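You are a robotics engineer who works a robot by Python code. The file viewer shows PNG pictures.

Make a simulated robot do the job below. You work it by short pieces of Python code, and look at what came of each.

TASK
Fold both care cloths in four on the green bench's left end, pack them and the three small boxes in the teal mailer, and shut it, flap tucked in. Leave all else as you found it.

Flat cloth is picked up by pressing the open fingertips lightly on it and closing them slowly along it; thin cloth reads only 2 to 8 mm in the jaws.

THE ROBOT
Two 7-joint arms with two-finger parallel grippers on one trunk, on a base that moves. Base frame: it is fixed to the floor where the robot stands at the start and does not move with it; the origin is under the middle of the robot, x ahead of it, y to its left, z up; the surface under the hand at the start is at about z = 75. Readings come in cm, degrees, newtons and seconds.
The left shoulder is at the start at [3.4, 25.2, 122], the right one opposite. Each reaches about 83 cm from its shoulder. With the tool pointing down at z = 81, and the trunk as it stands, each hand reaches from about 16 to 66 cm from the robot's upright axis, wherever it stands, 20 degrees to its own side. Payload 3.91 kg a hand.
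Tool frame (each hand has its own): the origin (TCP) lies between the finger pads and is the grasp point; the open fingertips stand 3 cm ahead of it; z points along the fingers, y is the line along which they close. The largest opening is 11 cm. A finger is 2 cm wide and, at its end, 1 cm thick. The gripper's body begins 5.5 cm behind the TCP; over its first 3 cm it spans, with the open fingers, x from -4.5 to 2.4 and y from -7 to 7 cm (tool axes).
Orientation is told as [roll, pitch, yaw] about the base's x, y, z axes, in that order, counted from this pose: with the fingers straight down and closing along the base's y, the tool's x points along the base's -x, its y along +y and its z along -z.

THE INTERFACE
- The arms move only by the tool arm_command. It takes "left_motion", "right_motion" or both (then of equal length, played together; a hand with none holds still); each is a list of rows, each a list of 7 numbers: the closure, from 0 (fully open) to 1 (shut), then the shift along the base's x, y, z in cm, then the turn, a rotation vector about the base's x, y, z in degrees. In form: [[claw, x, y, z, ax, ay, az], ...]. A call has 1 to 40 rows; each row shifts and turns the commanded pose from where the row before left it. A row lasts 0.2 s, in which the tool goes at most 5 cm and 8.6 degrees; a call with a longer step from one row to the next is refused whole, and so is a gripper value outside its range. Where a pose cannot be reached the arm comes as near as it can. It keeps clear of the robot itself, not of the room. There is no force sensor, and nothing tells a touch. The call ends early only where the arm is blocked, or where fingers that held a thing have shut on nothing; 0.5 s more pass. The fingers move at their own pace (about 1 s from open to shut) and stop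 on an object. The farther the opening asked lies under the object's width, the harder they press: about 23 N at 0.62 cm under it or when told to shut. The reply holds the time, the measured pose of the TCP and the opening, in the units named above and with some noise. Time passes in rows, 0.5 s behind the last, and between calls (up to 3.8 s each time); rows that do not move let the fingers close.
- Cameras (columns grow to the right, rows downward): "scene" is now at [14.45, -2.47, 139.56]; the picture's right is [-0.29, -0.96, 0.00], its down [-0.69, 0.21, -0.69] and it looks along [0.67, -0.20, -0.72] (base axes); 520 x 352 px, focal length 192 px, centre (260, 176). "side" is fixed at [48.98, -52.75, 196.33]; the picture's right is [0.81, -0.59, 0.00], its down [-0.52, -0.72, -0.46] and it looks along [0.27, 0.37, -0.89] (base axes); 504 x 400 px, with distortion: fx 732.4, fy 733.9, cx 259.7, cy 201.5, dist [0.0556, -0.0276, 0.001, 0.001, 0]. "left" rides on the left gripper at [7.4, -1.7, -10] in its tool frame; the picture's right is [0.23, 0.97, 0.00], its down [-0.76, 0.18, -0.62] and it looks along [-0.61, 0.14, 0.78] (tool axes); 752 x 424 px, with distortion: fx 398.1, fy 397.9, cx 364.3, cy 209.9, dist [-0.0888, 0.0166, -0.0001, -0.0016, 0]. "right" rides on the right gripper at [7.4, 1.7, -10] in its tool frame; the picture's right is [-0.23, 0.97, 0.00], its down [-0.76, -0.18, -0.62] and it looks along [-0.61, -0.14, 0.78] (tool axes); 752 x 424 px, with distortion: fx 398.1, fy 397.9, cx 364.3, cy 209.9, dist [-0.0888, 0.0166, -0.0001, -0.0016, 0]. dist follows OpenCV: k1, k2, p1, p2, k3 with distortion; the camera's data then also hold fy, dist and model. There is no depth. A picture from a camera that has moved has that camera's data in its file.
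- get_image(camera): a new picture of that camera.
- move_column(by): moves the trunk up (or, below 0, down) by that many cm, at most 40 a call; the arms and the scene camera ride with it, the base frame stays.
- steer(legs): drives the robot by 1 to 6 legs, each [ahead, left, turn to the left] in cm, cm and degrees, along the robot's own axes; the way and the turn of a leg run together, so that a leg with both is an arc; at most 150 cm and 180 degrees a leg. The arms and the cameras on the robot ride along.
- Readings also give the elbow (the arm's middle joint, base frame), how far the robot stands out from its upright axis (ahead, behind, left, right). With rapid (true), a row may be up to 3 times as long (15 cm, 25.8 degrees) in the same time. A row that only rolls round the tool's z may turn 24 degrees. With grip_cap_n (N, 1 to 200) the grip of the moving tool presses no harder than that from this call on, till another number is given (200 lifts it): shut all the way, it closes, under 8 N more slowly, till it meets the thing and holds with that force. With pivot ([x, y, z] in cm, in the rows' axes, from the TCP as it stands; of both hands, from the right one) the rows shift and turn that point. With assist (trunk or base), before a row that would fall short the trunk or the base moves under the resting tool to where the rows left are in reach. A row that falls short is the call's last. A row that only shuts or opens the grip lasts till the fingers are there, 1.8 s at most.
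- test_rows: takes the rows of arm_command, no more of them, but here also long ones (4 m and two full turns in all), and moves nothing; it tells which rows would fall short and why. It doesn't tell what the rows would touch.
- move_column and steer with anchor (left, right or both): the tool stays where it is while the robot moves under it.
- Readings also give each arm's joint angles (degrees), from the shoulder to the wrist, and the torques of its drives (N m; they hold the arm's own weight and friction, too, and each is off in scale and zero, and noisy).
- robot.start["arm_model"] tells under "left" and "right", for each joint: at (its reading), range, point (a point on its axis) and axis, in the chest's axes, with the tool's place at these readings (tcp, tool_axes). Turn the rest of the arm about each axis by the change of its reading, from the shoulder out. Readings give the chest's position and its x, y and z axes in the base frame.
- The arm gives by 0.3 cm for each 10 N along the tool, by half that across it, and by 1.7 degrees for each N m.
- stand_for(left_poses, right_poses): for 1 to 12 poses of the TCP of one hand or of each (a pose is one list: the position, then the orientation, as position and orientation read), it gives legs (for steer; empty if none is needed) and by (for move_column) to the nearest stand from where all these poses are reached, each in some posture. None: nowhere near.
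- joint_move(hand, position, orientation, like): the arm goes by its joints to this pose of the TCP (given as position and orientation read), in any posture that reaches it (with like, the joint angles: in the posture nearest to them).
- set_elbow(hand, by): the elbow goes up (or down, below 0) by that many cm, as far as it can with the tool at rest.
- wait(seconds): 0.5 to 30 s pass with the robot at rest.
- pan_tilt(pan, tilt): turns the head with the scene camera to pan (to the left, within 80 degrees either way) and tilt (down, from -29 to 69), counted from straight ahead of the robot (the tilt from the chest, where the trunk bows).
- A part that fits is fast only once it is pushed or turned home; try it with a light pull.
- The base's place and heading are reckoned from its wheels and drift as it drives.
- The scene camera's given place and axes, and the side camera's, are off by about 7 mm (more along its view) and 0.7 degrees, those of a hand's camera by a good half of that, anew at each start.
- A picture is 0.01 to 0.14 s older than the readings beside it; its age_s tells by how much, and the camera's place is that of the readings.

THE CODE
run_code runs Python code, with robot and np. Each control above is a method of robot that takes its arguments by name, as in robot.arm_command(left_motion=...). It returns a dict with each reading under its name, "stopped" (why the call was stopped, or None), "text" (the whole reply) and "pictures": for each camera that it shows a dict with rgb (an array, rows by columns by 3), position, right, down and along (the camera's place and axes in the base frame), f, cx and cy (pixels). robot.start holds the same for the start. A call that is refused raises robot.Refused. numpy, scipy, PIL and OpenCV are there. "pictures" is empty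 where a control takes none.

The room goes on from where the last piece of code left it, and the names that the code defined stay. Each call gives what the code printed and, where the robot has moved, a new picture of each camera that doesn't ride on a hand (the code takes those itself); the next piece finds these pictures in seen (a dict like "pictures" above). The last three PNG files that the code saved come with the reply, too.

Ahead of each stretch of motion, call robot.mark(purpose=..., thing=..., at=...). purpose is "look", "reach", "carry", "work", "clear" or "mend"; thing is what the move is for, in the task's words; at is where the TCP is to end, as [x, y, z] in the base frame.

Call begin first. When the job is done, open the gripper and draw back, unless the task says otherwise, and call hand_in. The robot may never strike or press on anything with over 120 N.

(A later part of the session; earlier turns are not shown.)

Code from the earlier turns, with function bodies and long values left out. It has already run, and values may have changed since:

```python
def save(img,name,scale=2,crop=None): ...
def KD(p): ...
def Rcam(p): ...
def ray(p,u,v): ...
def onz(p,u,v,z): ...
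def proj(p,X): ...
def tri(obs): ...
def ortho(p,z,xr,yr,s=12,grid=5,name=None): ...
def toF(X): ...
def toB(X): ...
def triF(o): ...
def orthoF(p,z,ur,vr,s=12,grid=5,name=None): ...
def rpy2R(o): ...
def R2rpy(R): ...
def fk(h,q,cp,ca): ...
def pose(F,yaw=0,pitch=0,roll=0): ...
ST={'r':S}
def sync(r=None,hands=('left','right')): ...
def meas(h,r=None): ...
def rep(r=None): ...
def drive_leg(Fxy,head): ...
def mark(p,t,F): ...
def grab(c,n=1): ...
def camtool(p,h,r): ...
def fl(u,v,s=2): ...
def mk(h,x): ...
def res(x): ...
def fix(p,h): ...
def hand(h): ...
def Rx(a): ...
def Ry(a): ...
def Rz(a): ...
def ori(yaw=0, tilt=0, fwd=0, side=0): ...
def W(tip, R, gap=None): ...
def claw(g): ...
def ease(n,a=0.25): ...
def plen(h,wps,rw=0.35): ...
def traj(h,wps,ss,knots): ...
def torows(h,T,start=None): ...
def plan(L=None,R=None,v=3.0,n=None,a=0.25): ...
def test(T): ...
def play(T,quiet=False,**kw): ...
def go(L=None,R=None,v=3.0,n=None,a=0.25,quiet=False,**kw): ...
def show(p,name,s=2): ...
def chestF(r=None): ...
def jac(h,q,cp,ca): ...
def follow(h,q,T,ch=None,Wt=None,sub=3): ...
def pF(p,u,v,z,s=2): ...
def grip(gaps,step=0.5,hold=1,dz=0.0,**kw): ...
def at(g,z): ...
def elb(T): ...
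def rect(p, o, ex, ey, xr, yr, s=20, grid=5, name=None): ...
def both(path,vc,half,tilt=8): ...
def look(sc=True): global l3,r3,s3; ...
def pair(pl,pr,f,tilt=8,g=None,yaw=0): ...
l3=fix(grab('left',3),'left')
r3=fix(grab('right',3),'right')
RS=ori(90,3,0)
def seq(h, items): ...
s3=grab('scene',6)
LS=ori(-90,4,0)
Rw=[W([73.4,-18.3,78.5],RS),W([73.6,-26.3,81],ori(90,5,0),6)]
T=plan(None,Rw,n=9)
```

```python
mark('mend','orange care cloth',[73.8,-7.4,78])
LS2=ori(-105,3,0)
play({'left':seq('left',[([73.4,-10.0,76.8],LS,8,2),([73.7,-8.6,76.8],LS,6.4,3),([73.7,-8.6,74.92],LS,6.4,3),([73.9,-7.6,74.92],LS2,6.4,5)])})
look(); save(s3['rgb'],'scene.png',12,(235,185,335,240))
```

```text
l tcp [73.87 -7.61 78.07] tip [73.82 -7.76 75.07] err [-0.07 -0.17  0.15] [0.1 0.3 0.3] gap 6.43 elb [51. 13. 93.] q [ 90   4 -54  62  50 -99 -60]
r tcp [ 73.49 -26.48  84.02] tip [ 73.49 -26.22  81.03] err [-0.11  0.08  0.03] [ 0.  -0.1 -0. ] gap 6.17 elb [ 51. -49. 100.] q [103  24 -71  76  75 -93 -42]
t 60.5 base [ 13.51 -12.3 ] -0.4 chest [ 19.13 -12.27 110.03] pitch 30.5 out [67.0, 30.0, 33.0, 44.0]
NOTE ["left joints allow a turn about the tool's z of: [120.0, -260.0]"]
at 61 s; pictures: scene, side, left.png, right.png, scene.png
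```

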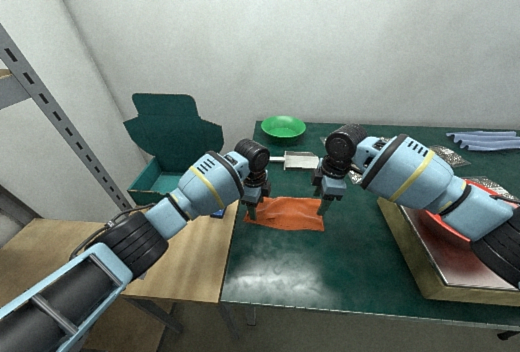

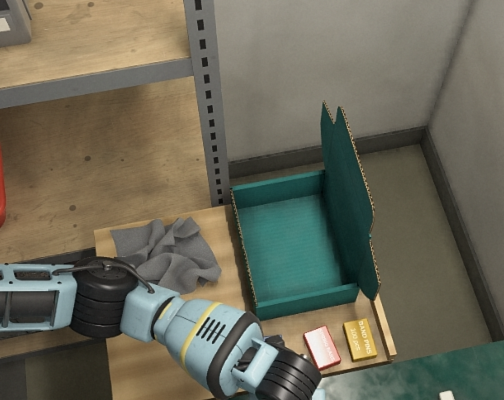

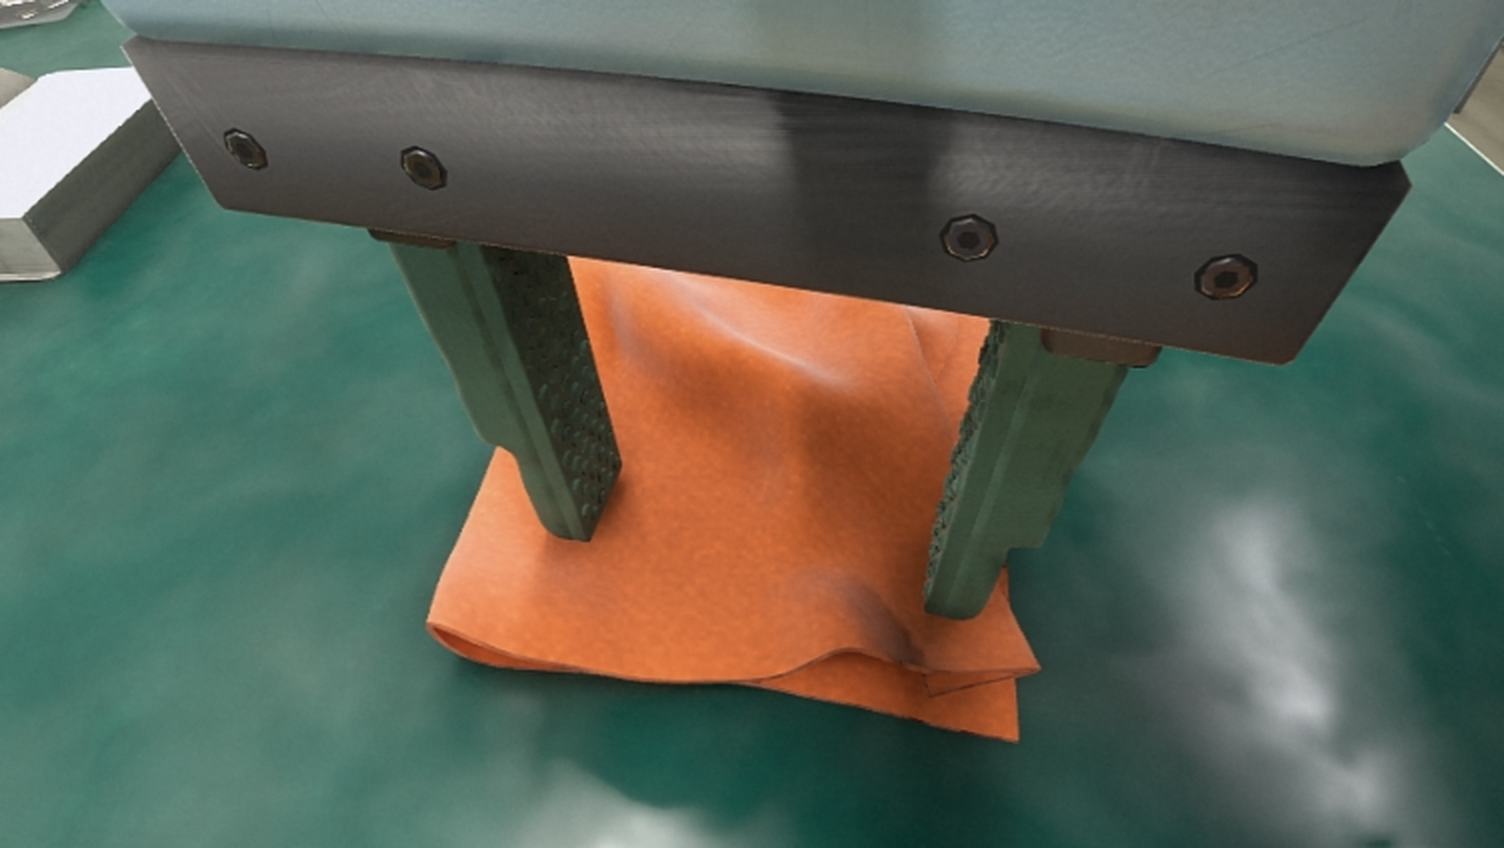

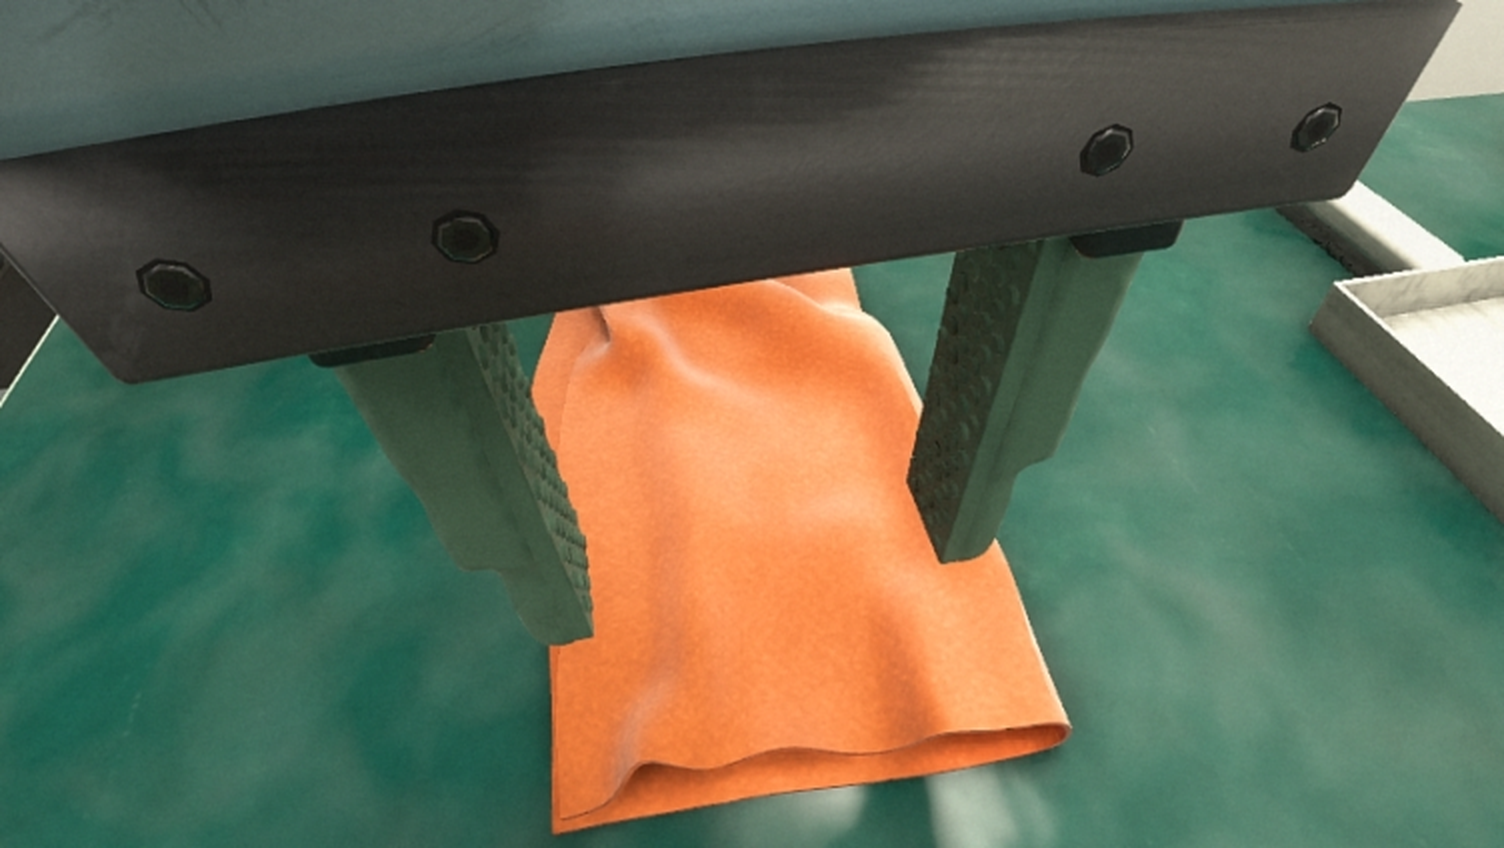

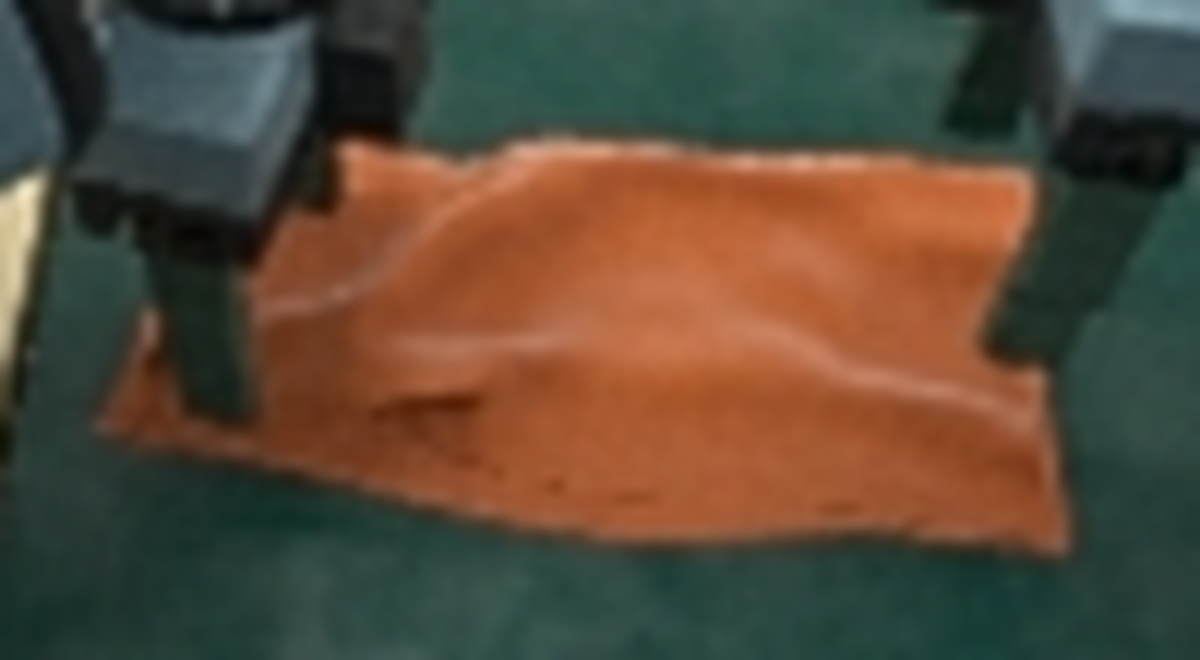

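```python
a=orthoF(r3,75.4,(66,84),(-32,-12),50,1,'o1.png')
RP=ori(0,12,0,2)
Rw=[W([74.2,-26.8,79],RP,3),W([74.2,-26.6,75.4],RP),W([74,-20,86],ori(0,16)),W([74,-17,99.5],ori(0,22)),W([74,-15,93],ori(0,18)),W([74,-4,83.5],ori(0,14,0,8)),W([74,-15,76.3],ori(0,10))]
T=plan(None,Rw); test(T); 
o=follow('right',ST['r']['right_joint angles'],T['right'])
for i in range(0,len(o),3): print(i,T['right'][i][0],o[i][1][3].round(0),o[i][0].round(0),round(o[i][2],2))
```

```text
test 40 rows: right hand would fall short: row 27, 28, 29, 30, 31, 32 (row 27: the arm would meet the other arm; short by 1.0 cm and 1.0 degrees; another posture of the arm reaches the last pose; with assist the robot looks for a place from which the rows are in reach)
0 [ 73.61 -26.59  83.99] [ 51. -49. 100.] [103.  25. -71.  76.  75. -93. -41.] 0.0
3 [ 73.65 -26.76  83.97] [ 51. -49. 100.] [102.  25. -70.  78.  74. -92. -31.] 0.0
6 [ 73.69 -26.96  83.85] [ 50. -50.  99.] [100.  26. -69.  80.  71. -91. -14.] 0.0
9 [ 73.69 -27.06  83.43] [ 49. -51.  98.] [ 98.  27. -67.  84.  66. -90.  11.] 0.0
12 [ 73.63 -26.99  82.59] [ 49. -50.  97.] [ 95.  27. -66.  86.  60. -90.  38.] 0.0
15 [ 73.57 -26.62  78.37] [ 48. -50.  95.] [ 91.  26. -66.  85.  54. -87.  51.] 0.0
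18 [ 73.25 -21.53  85.68] [ 51. -46.  98.] [ 98.  20. -66.  87.  54. -96.  58.] 0.0
21 [ 73.05 -18.61  95.74] [ 53. -44. 103.] [ 107.   15.  -63.   88.   57. -104.   61.] 0.0
24 [ 72.9  -16.78 102.07] [ 54. -42. 106.] [ 113.   11.  -61.   86.   59. -108.   62.] 0.0
27 [ 73.12 -13.06  93.57] [ 53. -39. 102.] [ 106.    7.  -64.   81.   56. -101.   63.] 0.0
30 [73.24 -5.01 87.82] [ 52. -33. 100.] [102.  -4. -67.  67.  53. -91.  63.] 0.0
33 [73.36 -6.27 83.26] [ 52. -33.  98.] [ 99.  -3. -69.  64.  52. -89.  60.] 0.0
36 [ 73.44 -11.48  80.5 ] [ 52. -37.  97.] [ 97.   3. -70.  68.  53. -90.  58.] 0.0
39 [ 73.48 -15.    79.25] [ 51. -39.  96.] [ 96.   8. -70.  71.  53. -91.  57.] 0.0
at 61 s; pictures: scene, side, o1.png
```

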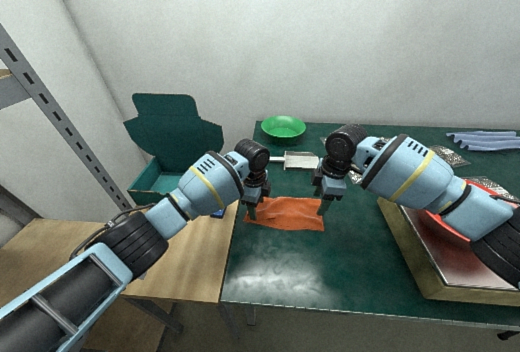

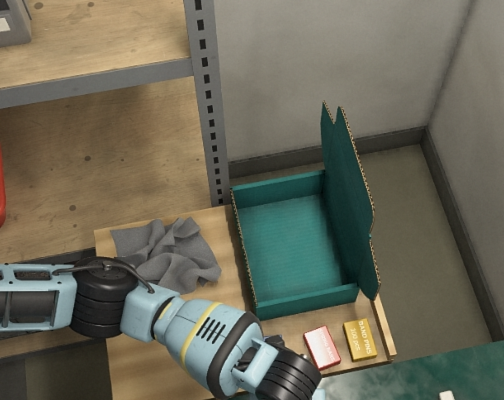

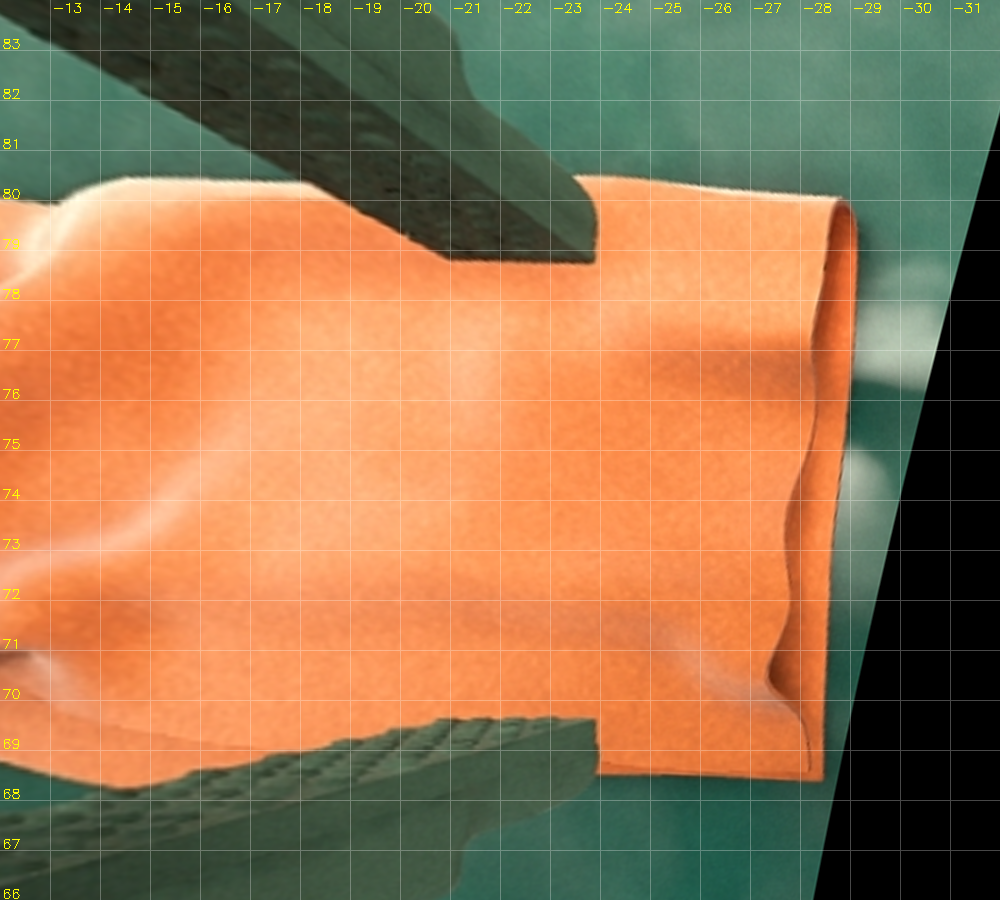

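```python
RP=ori(0,8,0,2)
mark('reach','orange care cloth',[73.8,-26.9,79.5])
go(None,[W([74.2,-26.9,79],ori(25,7,0,2),3.1),W([74.2,-26.85,76.5],RP)],v=2.8)
r3=hand('right');show(r3,'right.png'); a=orthoF(r3,75.35,(66,84),(-34,-16),50,1,'o1.png')
```

```text
l tcp [73.89 -7.58 78.07] tip [73.84 -7.73 75.07] err [-0.05 -0.14  0.15] [0.1 0.2 0.3] gap 6.43 elb [51. 13. 94.] q [ 90   5 -54  62  50 -99 -60]
r tcp [ 73.7  -26.9   79.54] tip [ 74.11 -26.81  76.57] err [-0.08  0.05  0.07] [-0.2  0.2 -0. ] gap 3.17 elb [ 49. -49.  96.] q [ 94  24 -66  81  59 -90  49]
t 64.0 base [ 13.51 -12.3 ] -0.4 chest [ 19.12 -12.26 110.06] pitch 30.4 out [67.0, 30.0, 33.0, 44.0]
NOTE ["right joints allow a turn about the tool's z of: [170.0, -220.0]"]
at 64 s; pictures: scene, side, right.png, o1.png
```

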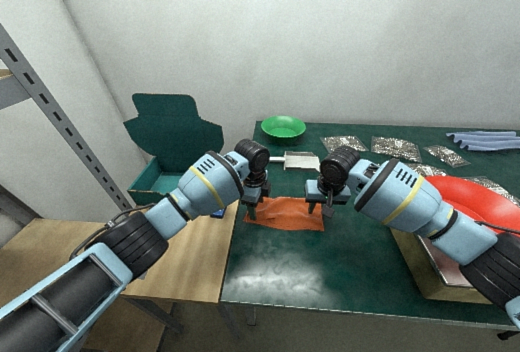

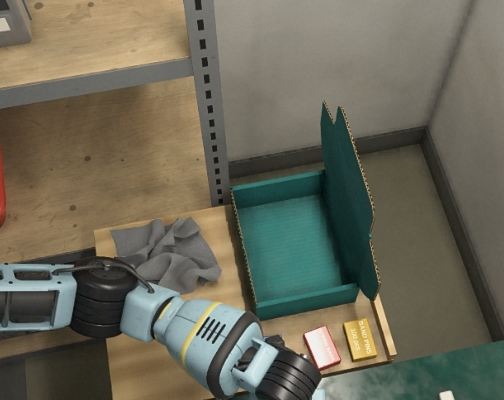

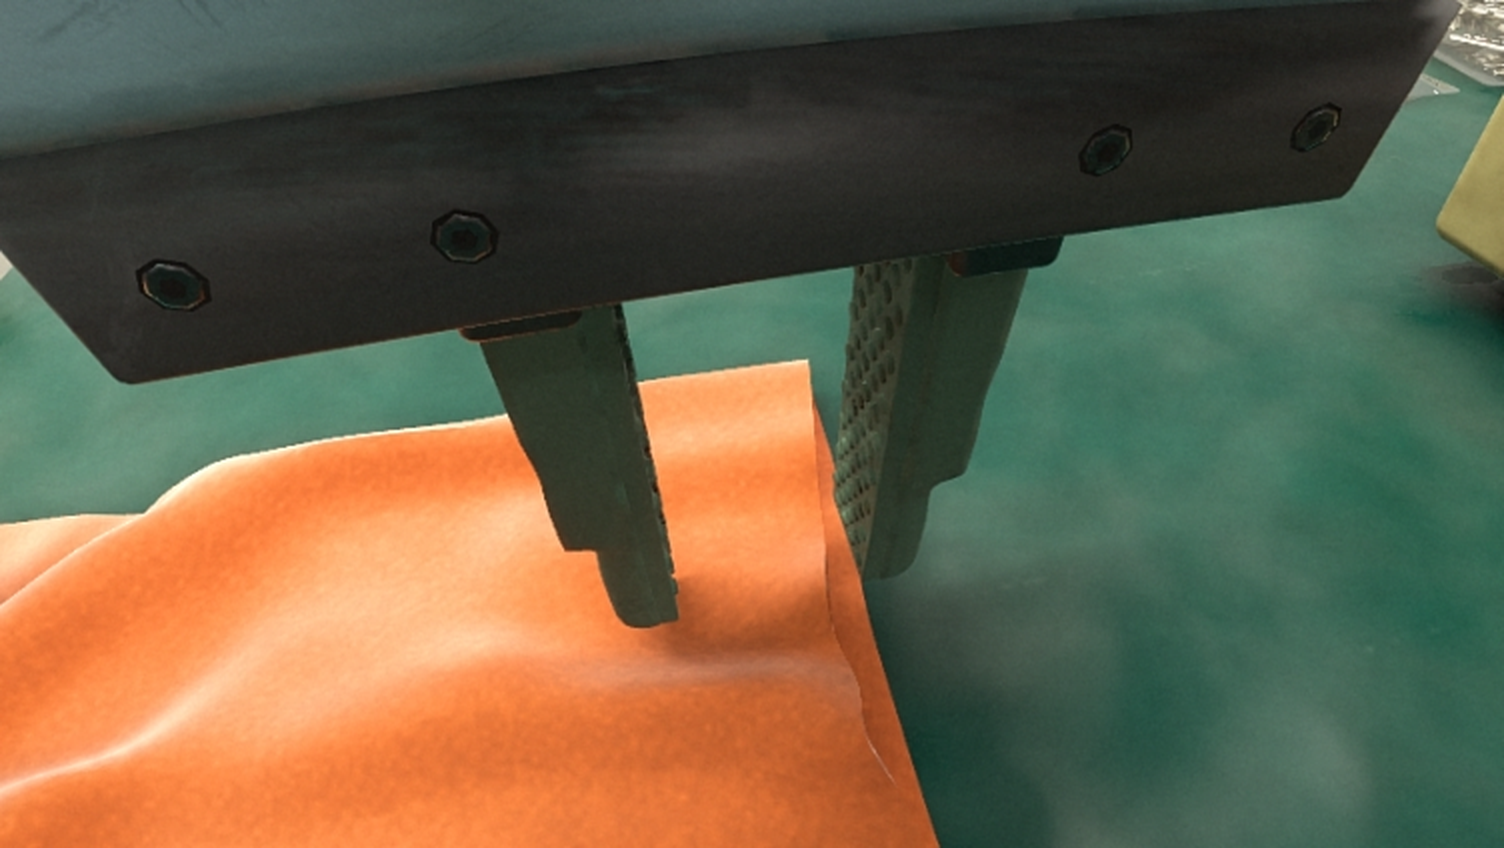

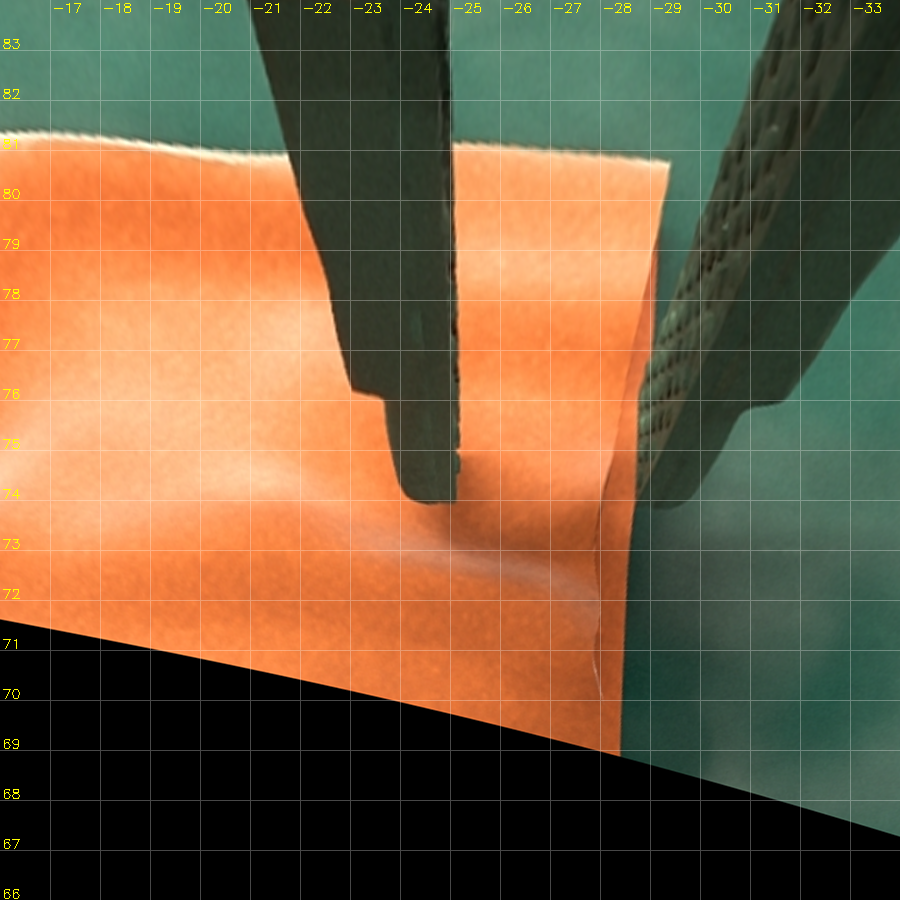

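```python
mark('reach','orange care cloth',[73.8,-26.6,78.3])
play({'right':seq('right',[([74.2,-26.47,75.9],RP,None,2),([74.2,-26.47,75.25],RP,None,2)])})
r3=hand('right');show(r3,'right.png')
```

```text
l tcp [73.89 -7.58 78.07] tip [73.83 -7.73 75.07] err [-0.05 -0.13  0.15] [-0.   0.3 -0.1] gap 6.43 elb [51. 13. 94.] q [ 90   4 -54  62  50 -99 -61]
r tcp [ 73.71 -26.43  78.52] tip [ 74.12 -26.32  75.55] err [-0.07  0.14  0.3 ] [ 0.1  0.1 -0. ] gap 3.04 elb [ 49. -49.  95.] q [ 93  24 -67  80  58 -89  49]
t 65.6 base [ 13.51 -12.3 ] -0.4 chest [ 19.09 -12.22 110.07] pitch 30.4 out [67.0, 31.0, 33.0, 44.0]
NOTE ["right joints allow a turn about the tool's z of: [170.0, -230.0]"]
at 66 s; pictures: scene, side, right.png
```

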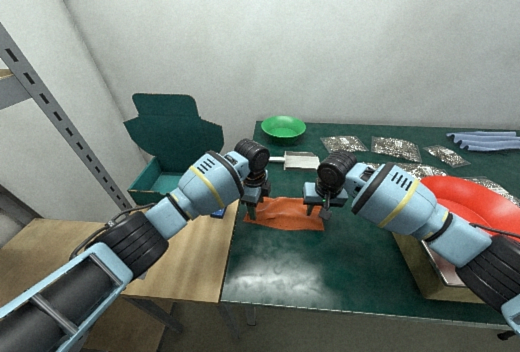

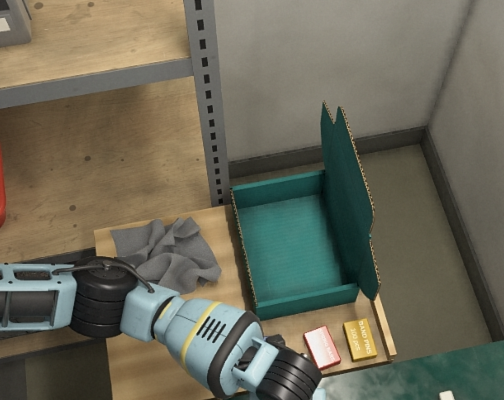

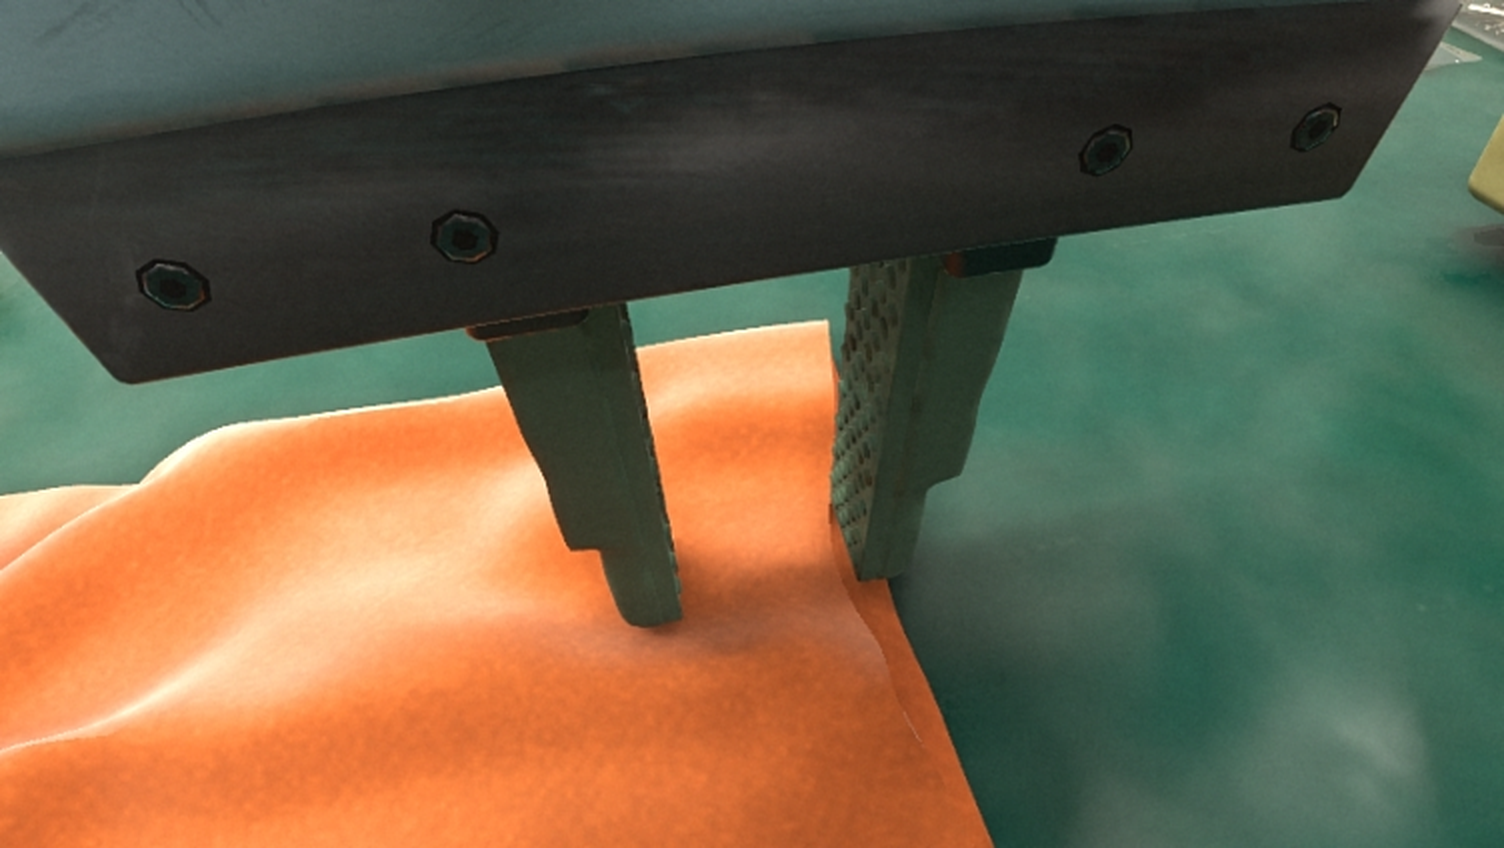

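```python
mark('work','orange care cloth',[73.8,-25.2,78.3])
RP2=ori(0,8,0,3)
play({'right':seq('right',[([74.2,-25.05,75.27],RP2,0,7),([74.2,-25.05,75.27],RP2,0,1)])})
r3=hand('right');show(r3,'right.png'); s3=grab('scene',4); save(s3['rgb'],'scene.png',12,(235,185,335,240))
```

```text
l tcp [73.89 -7.6  78.06] tip [73.83 -7.74 75.06] err [-0.05 -0.15  0.14] [ 0.1  0.4 -0.2] gap 6.43 elb [51. 13. 94.] q [ 90   4 -54  62  50 -99 -61]
r tcp [ 73.71 -25.32  78.52] tip [ 74.14 -25.19  75.55] err [-0.07 -0.11  0.28] [-0.5 -0.2  0.2] gap 0.78 elb [ 49. -48.  95.] q [ 93  23 -66  80  58 -89  50]
t 67.3 base [ 13.51 -12.3 ] -0.4 chest [ 19.07 -12.28 110.07] pitch 30.4 out [67.0, 30.0, 33.0, 43.0]
NOTE ["right joints allow a turn about the tool's z of: [170.0, -230.0]"]
at 67 s; pictures: scene, side, right.png, scene.png
```

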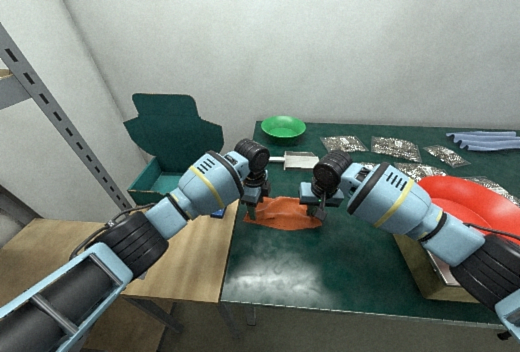

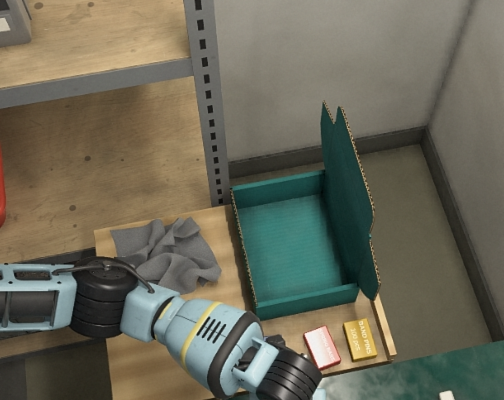

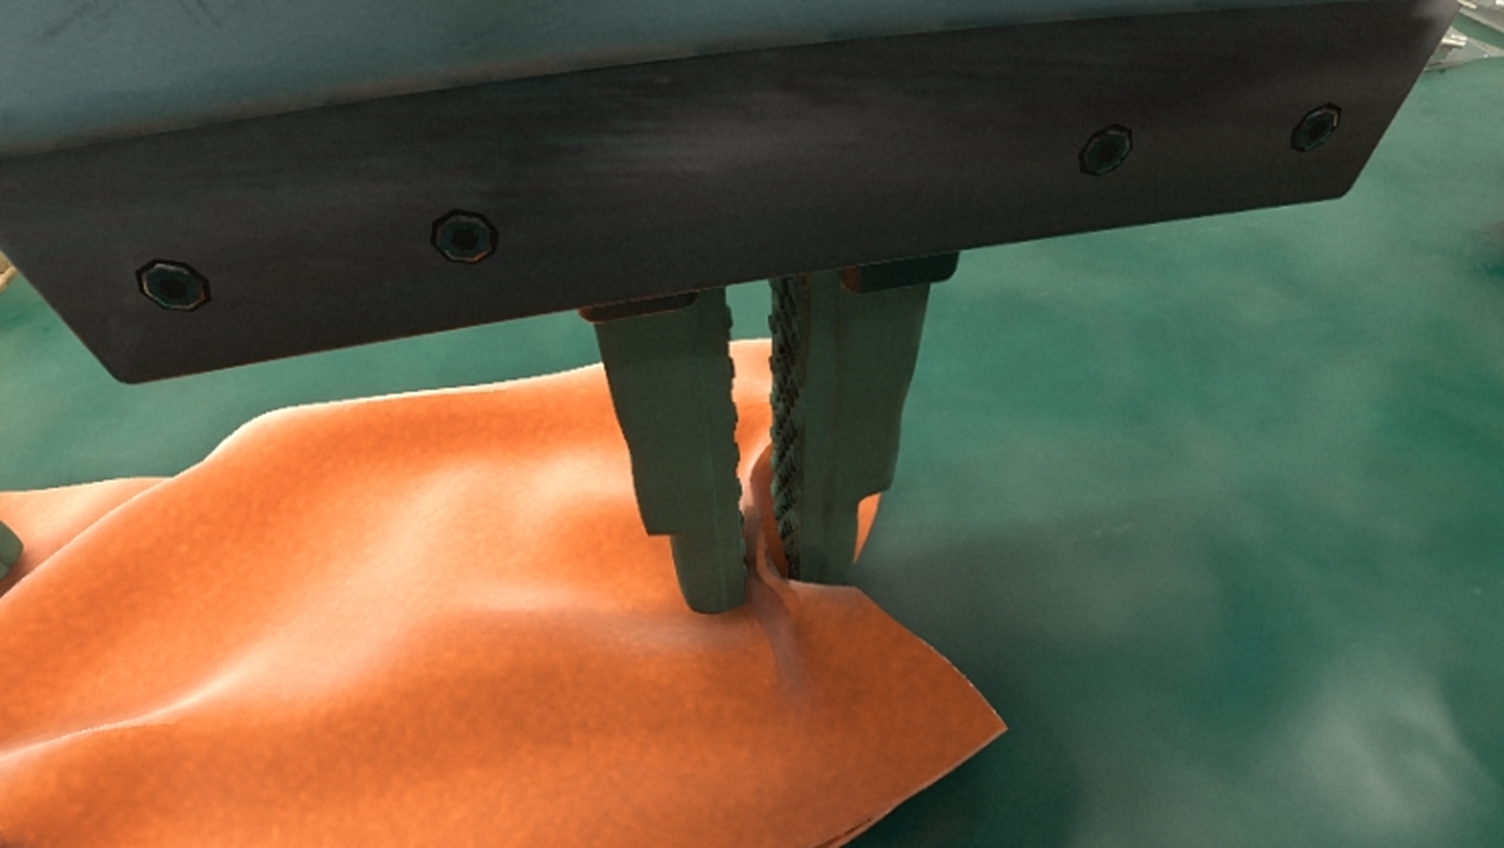

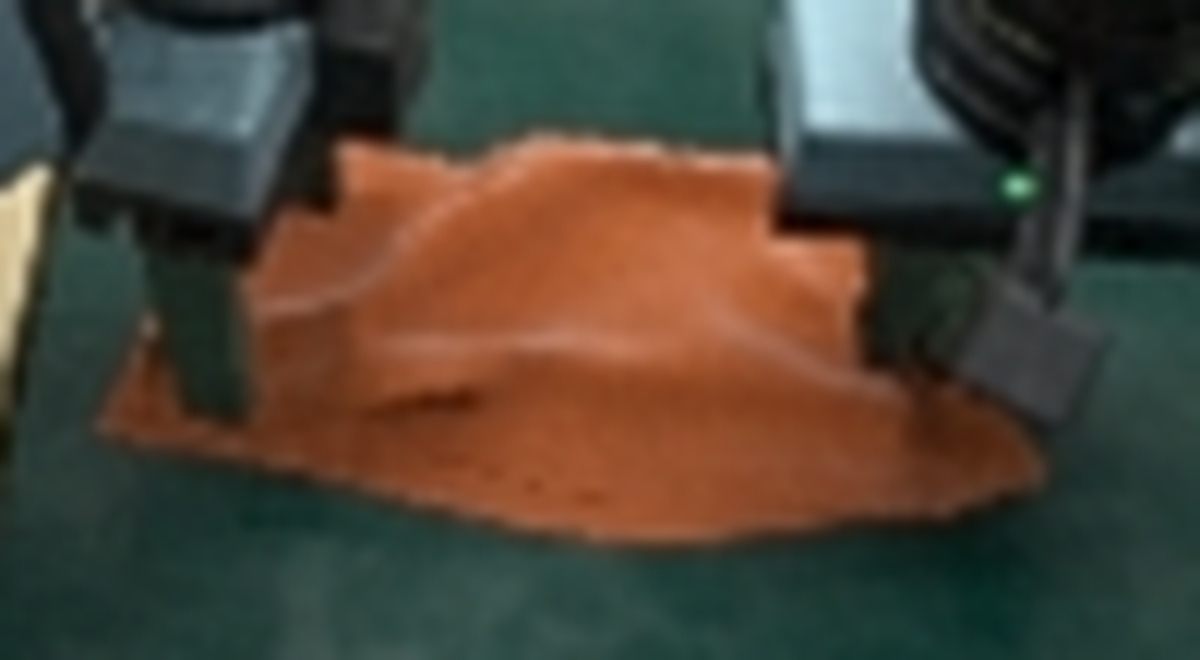

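```python
Lw=[W([73.5,-7.2,79],ori(-103,4,0)),W([66,3,84],ori(-95,6,8),4.5),W([60,12,85],ori(-90,6,12),3)]
Rw=[W([74.2,-24.8,77],ori(0,8,0,3)),W([74,-22.5,86],ori(0,12,0,2)),W([74,-21,98.5],ori(0,19,0,0))]
T=plan(Lw,Rw,v=2.4); test(T); elb(T)
mark('work','orange care cloth',Rw[-1][0])
play(T)
look(); save(s3['rgb'],'scene.png',6,(200,110,400,270))
```

```text
test 16 rows: every row is in reach
l 0 elb [51. 13. 94.] wr [74. -6. 98.] q [  90.    5.  -54.   63.   50. -100.  -60.] e 0.0
l 2 elb [51. 14. 94.] wr [ 74.  -6. 101.] q [  91.    6.  -52.   67.   51. -103.  -58.] e 0.0
l 5 elb [50. 19. 93.] wr [ 70.  -2. 104.] q [  87.   15.  -48.   86.   53. -109.  -49.] e 0.0
l 8 elb [46. 26. 91.] wr [ 63.   5. 106.] q [  80.   26.  -42.  106.   55. -112.  -42.] e 0.0
l 10 elb [44. 29. 91.] wr [ 60.   8. 106.] q [  76.   33.  -38.  114.   57. -113.  -39.] e 0.0
l 12 elb [41. 32. 90.] wr [ 58.  12. 106.] q [  72.   39.  -34.  121.   59. -112.  -38.] e 0.0
l 15 elb [38. 35. 91.] wr [ 55.  14. 106.] q [  68.   44.  -30.  126.   61. -111.  -38.] e 0.0
r 0 elb [ 49. -48.  95.] wr [ 71. -26.  97.] q [ 93.  22. -66.  79.  58. -89.  50.] e 0.0
r 2 elb [ 49. -48.  96.] wr [ 71. -26.  98.] q [ 94.  22. -66.  80.  59. -90.  50.] e 0.0
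r 5 elb [ 50. -48.  97.] wr [ 70. -25. 102.] q [ 96.  22. -65.  83.  59. -94.  53.] e 0.0
r 8 elb [ 51. -47.  99.] wr [ 69. -23. 107.] q [101.  21. -64.  86.  60. -98.  56.] e 0.0
r 10 elb [ 52. -46. 101.] wr [ 69. -22. 111.] q [ 104.   20.  -63.   88.   61. -102.   58.] e 0.0
r 12 elb [ 53. -46. 104.] wr [ 68. -22. 116.] q [ 109.   18.  -62.   89.   61. -105.   59.] e 0.0
r 15 elb [ 53. -45. 106.] wr [ 67. -21. 119.] q [ 112.   17.  -60.   88.   62. -108.   59.] e 0.0
l tcp [59.31 12.24 87.89] tip [59.93 11.93 84.97] err [-0.07 -0.07 -0.03] [-0.  -0.1  0.1] gap 3.04 elb [39. 39. 98.] q [ 83  55 -50 126  69 -96 -30]
r tcp [ 72.94 -21.   101.4 ] tip [ 73.9  -20.99  98.56] err [-0.08  0.    0.06] [ 0.1  0.3 -0.1] gap 0.32 elb [ 53. -46. 109.] q [ 118   20  -68   88   69 -103   62]
t 71.0 base [ 13.51 -12.3 ] -0.4 chest [ 19.12 -12.25 109.99] pitch 30.5 out [62.0, 30.0, 59.0, 41.0]
NOTE ["left joints allow a turn about the tool's z of: [140.0, -210.0]", "right joints allow a turn about the tool's z of: [110.0, -230.0]"]
at 72 s; pictures: scene, side, left.png, right.png, scene.png
```

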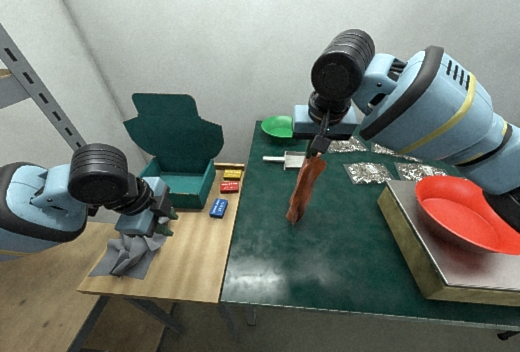

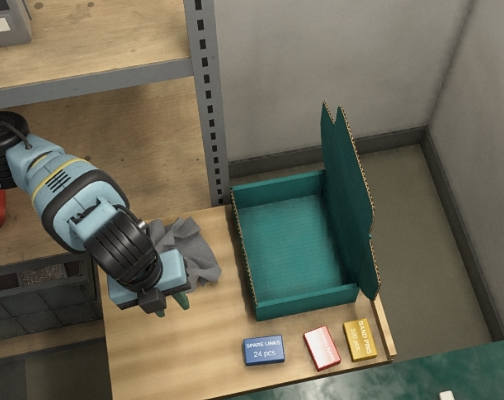

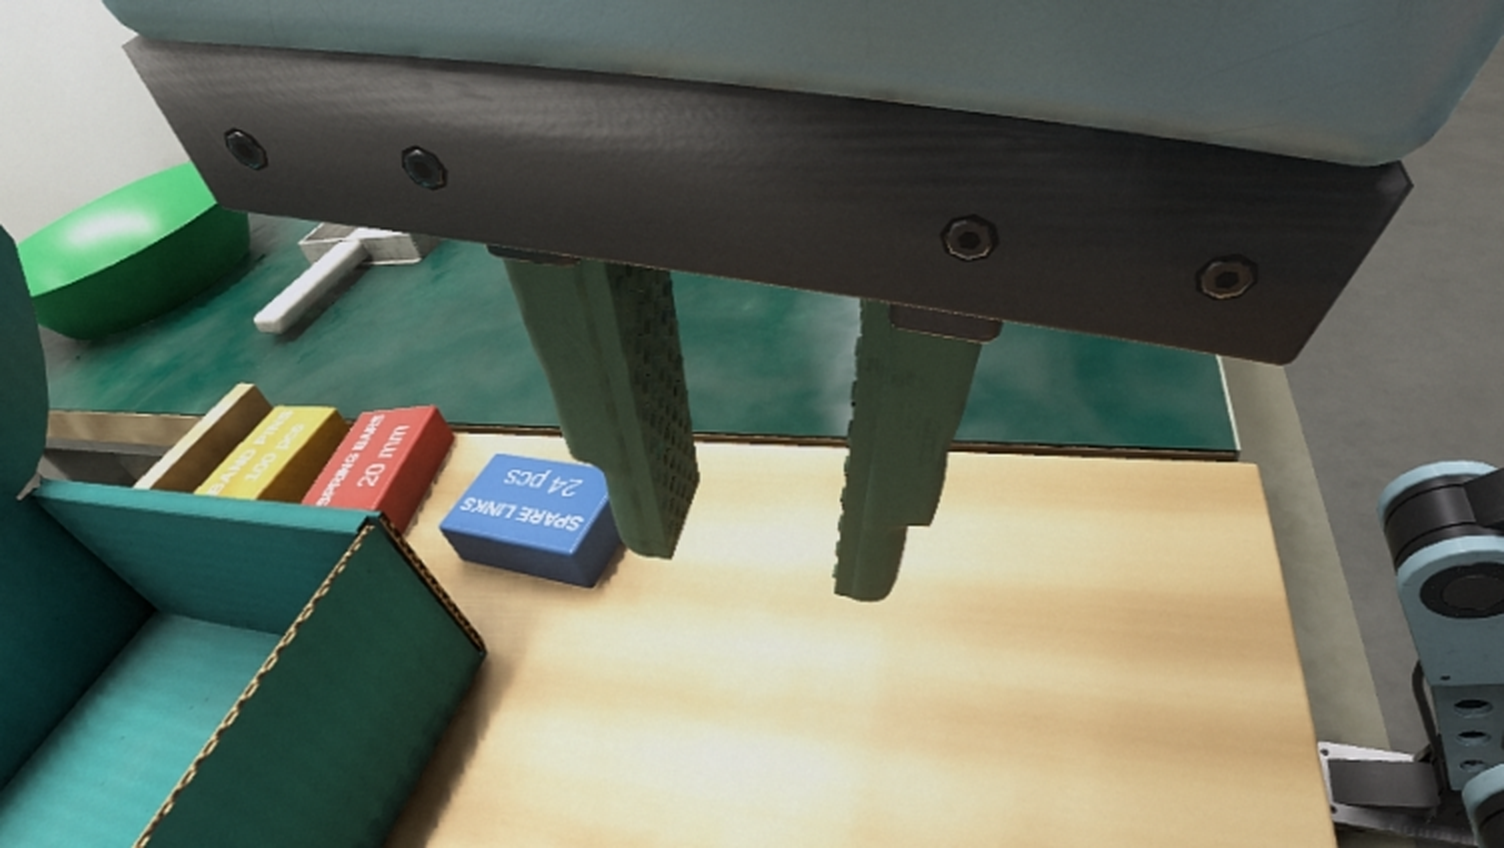

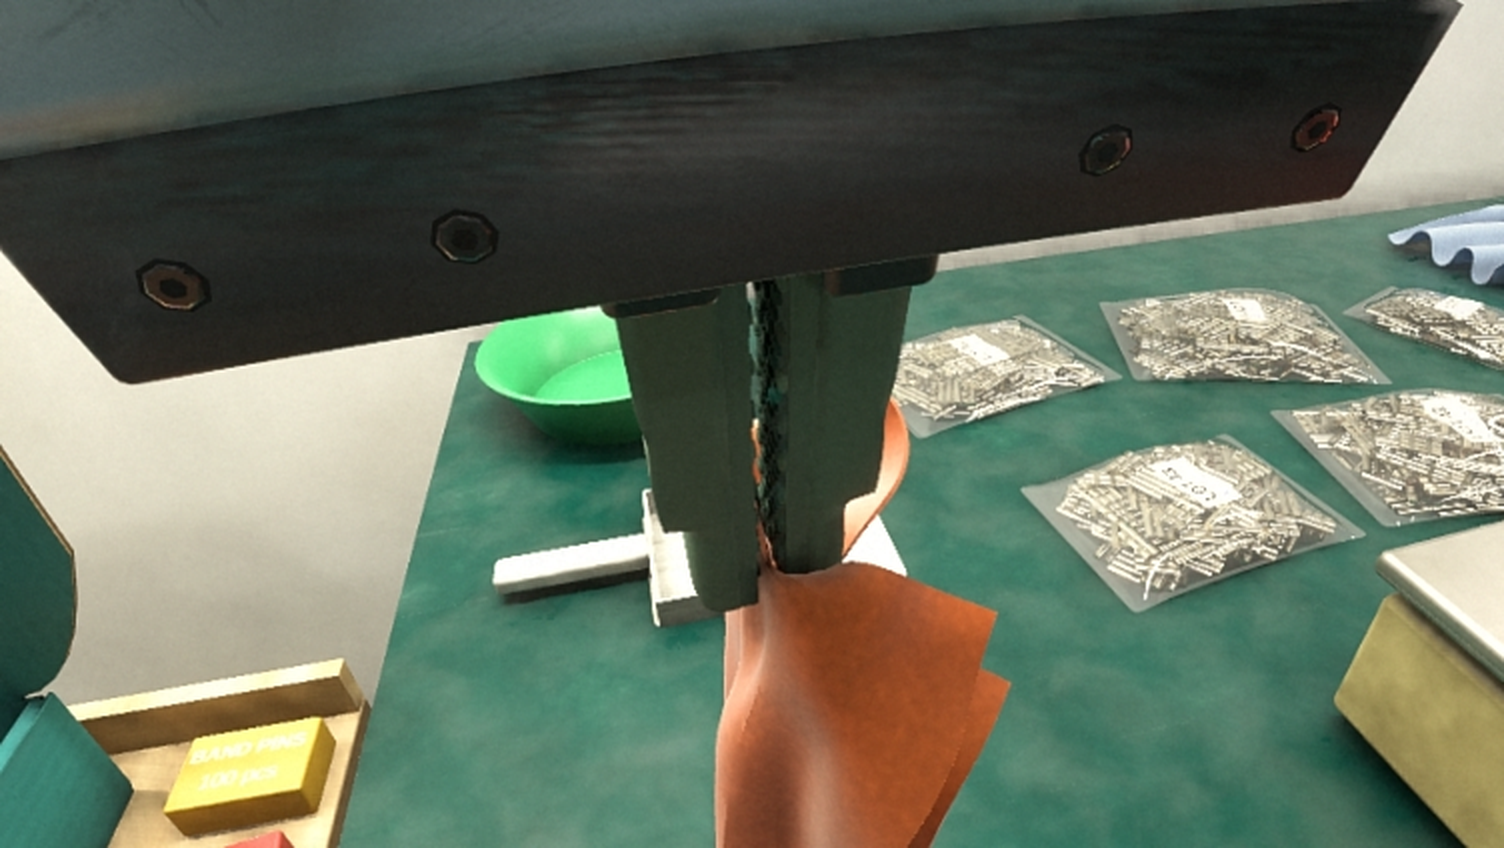

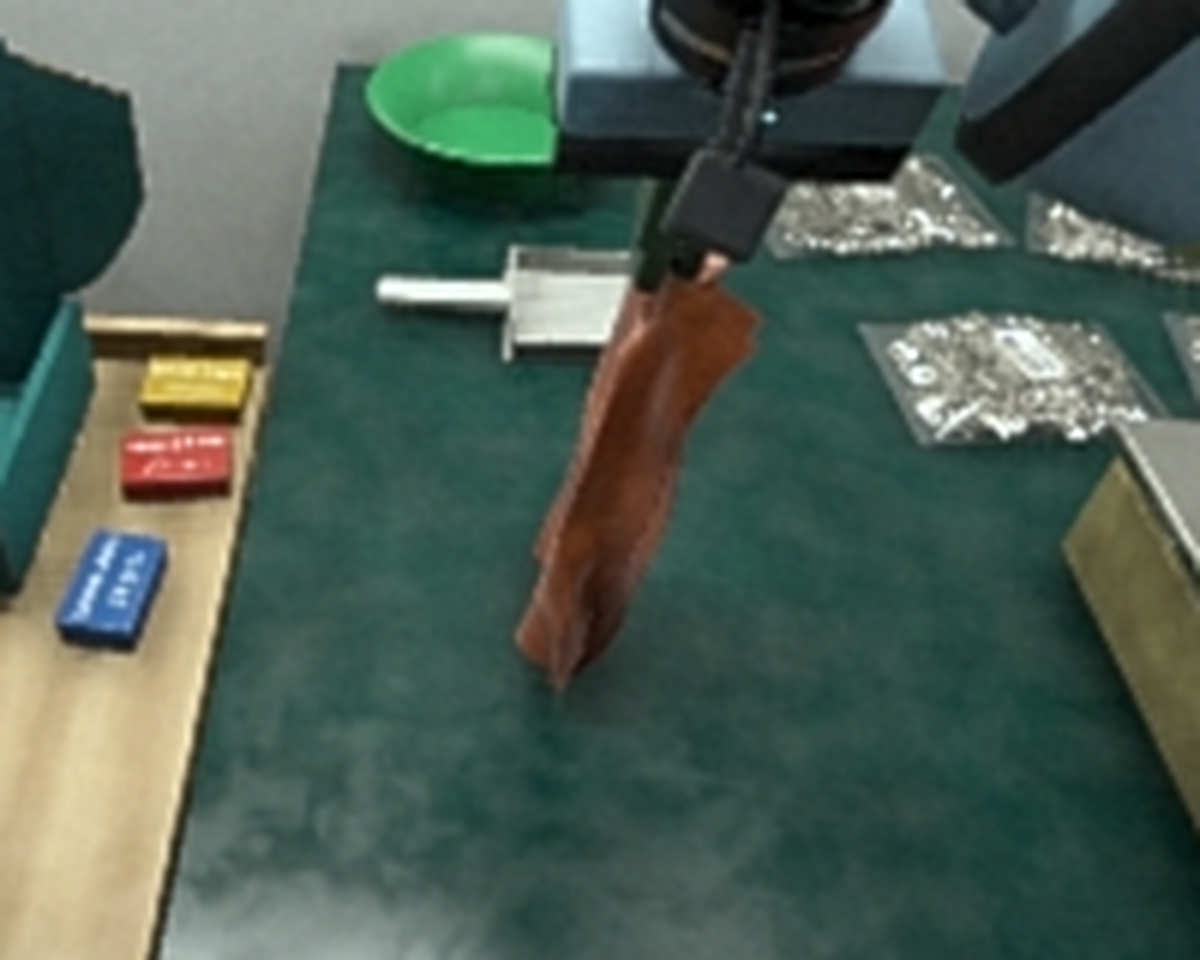

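```python
Rw=[W([74,-16.5,96],ori(0,17)),W([74,-11,90.5],ori(0,14)),W([74,-5.5,85.3],ori(0,12)),W([74,-2.5,83.3],ori(0,12))]
T=plan(None,Rw,v=1.8); test(T)
mark('work','orange care cloth',Rw[-1][0])
play(T)
look(); save(s3['rgb'],'scene.png',9,(215,150,345,250)); a=orthoF(s3,75,(60,90),(-30,5),30,5,'left.png')
```

```text
test 17 rows: every row is in reach
l tcp [59.35 12.25 87.88] tip [59.97 11.94 84.96] err [-0.03 -0.06 -0.04] [ 0.1 -0.   0.2] gap 3.04 elb [39. 39. 98.] q [ 83  55 -50 126  69 -96 -30]
r tcp [73.26 -2.44 86.24] tip [73.89 -2.44 83.31] err [-0.12  0.06  0.01] [ 0.1 -0.1 -0.2] gap 0.32 elb [ 52. -28. 103.] q [109 -12 -77  53  61 -89  61]
t 75.8 base [ 13.51 -12.3 ] -0.4 chest [ 19.15 -12.24 109.98] pitch 30.5 out [63.0, 30.0, 59.0, 32.0]
NOTE ["right joints allow a turn about the tool's z of: [120.0, -230.0]"]
at 76 s; pictures: scene, side, right.png, scene.png, left.png
```

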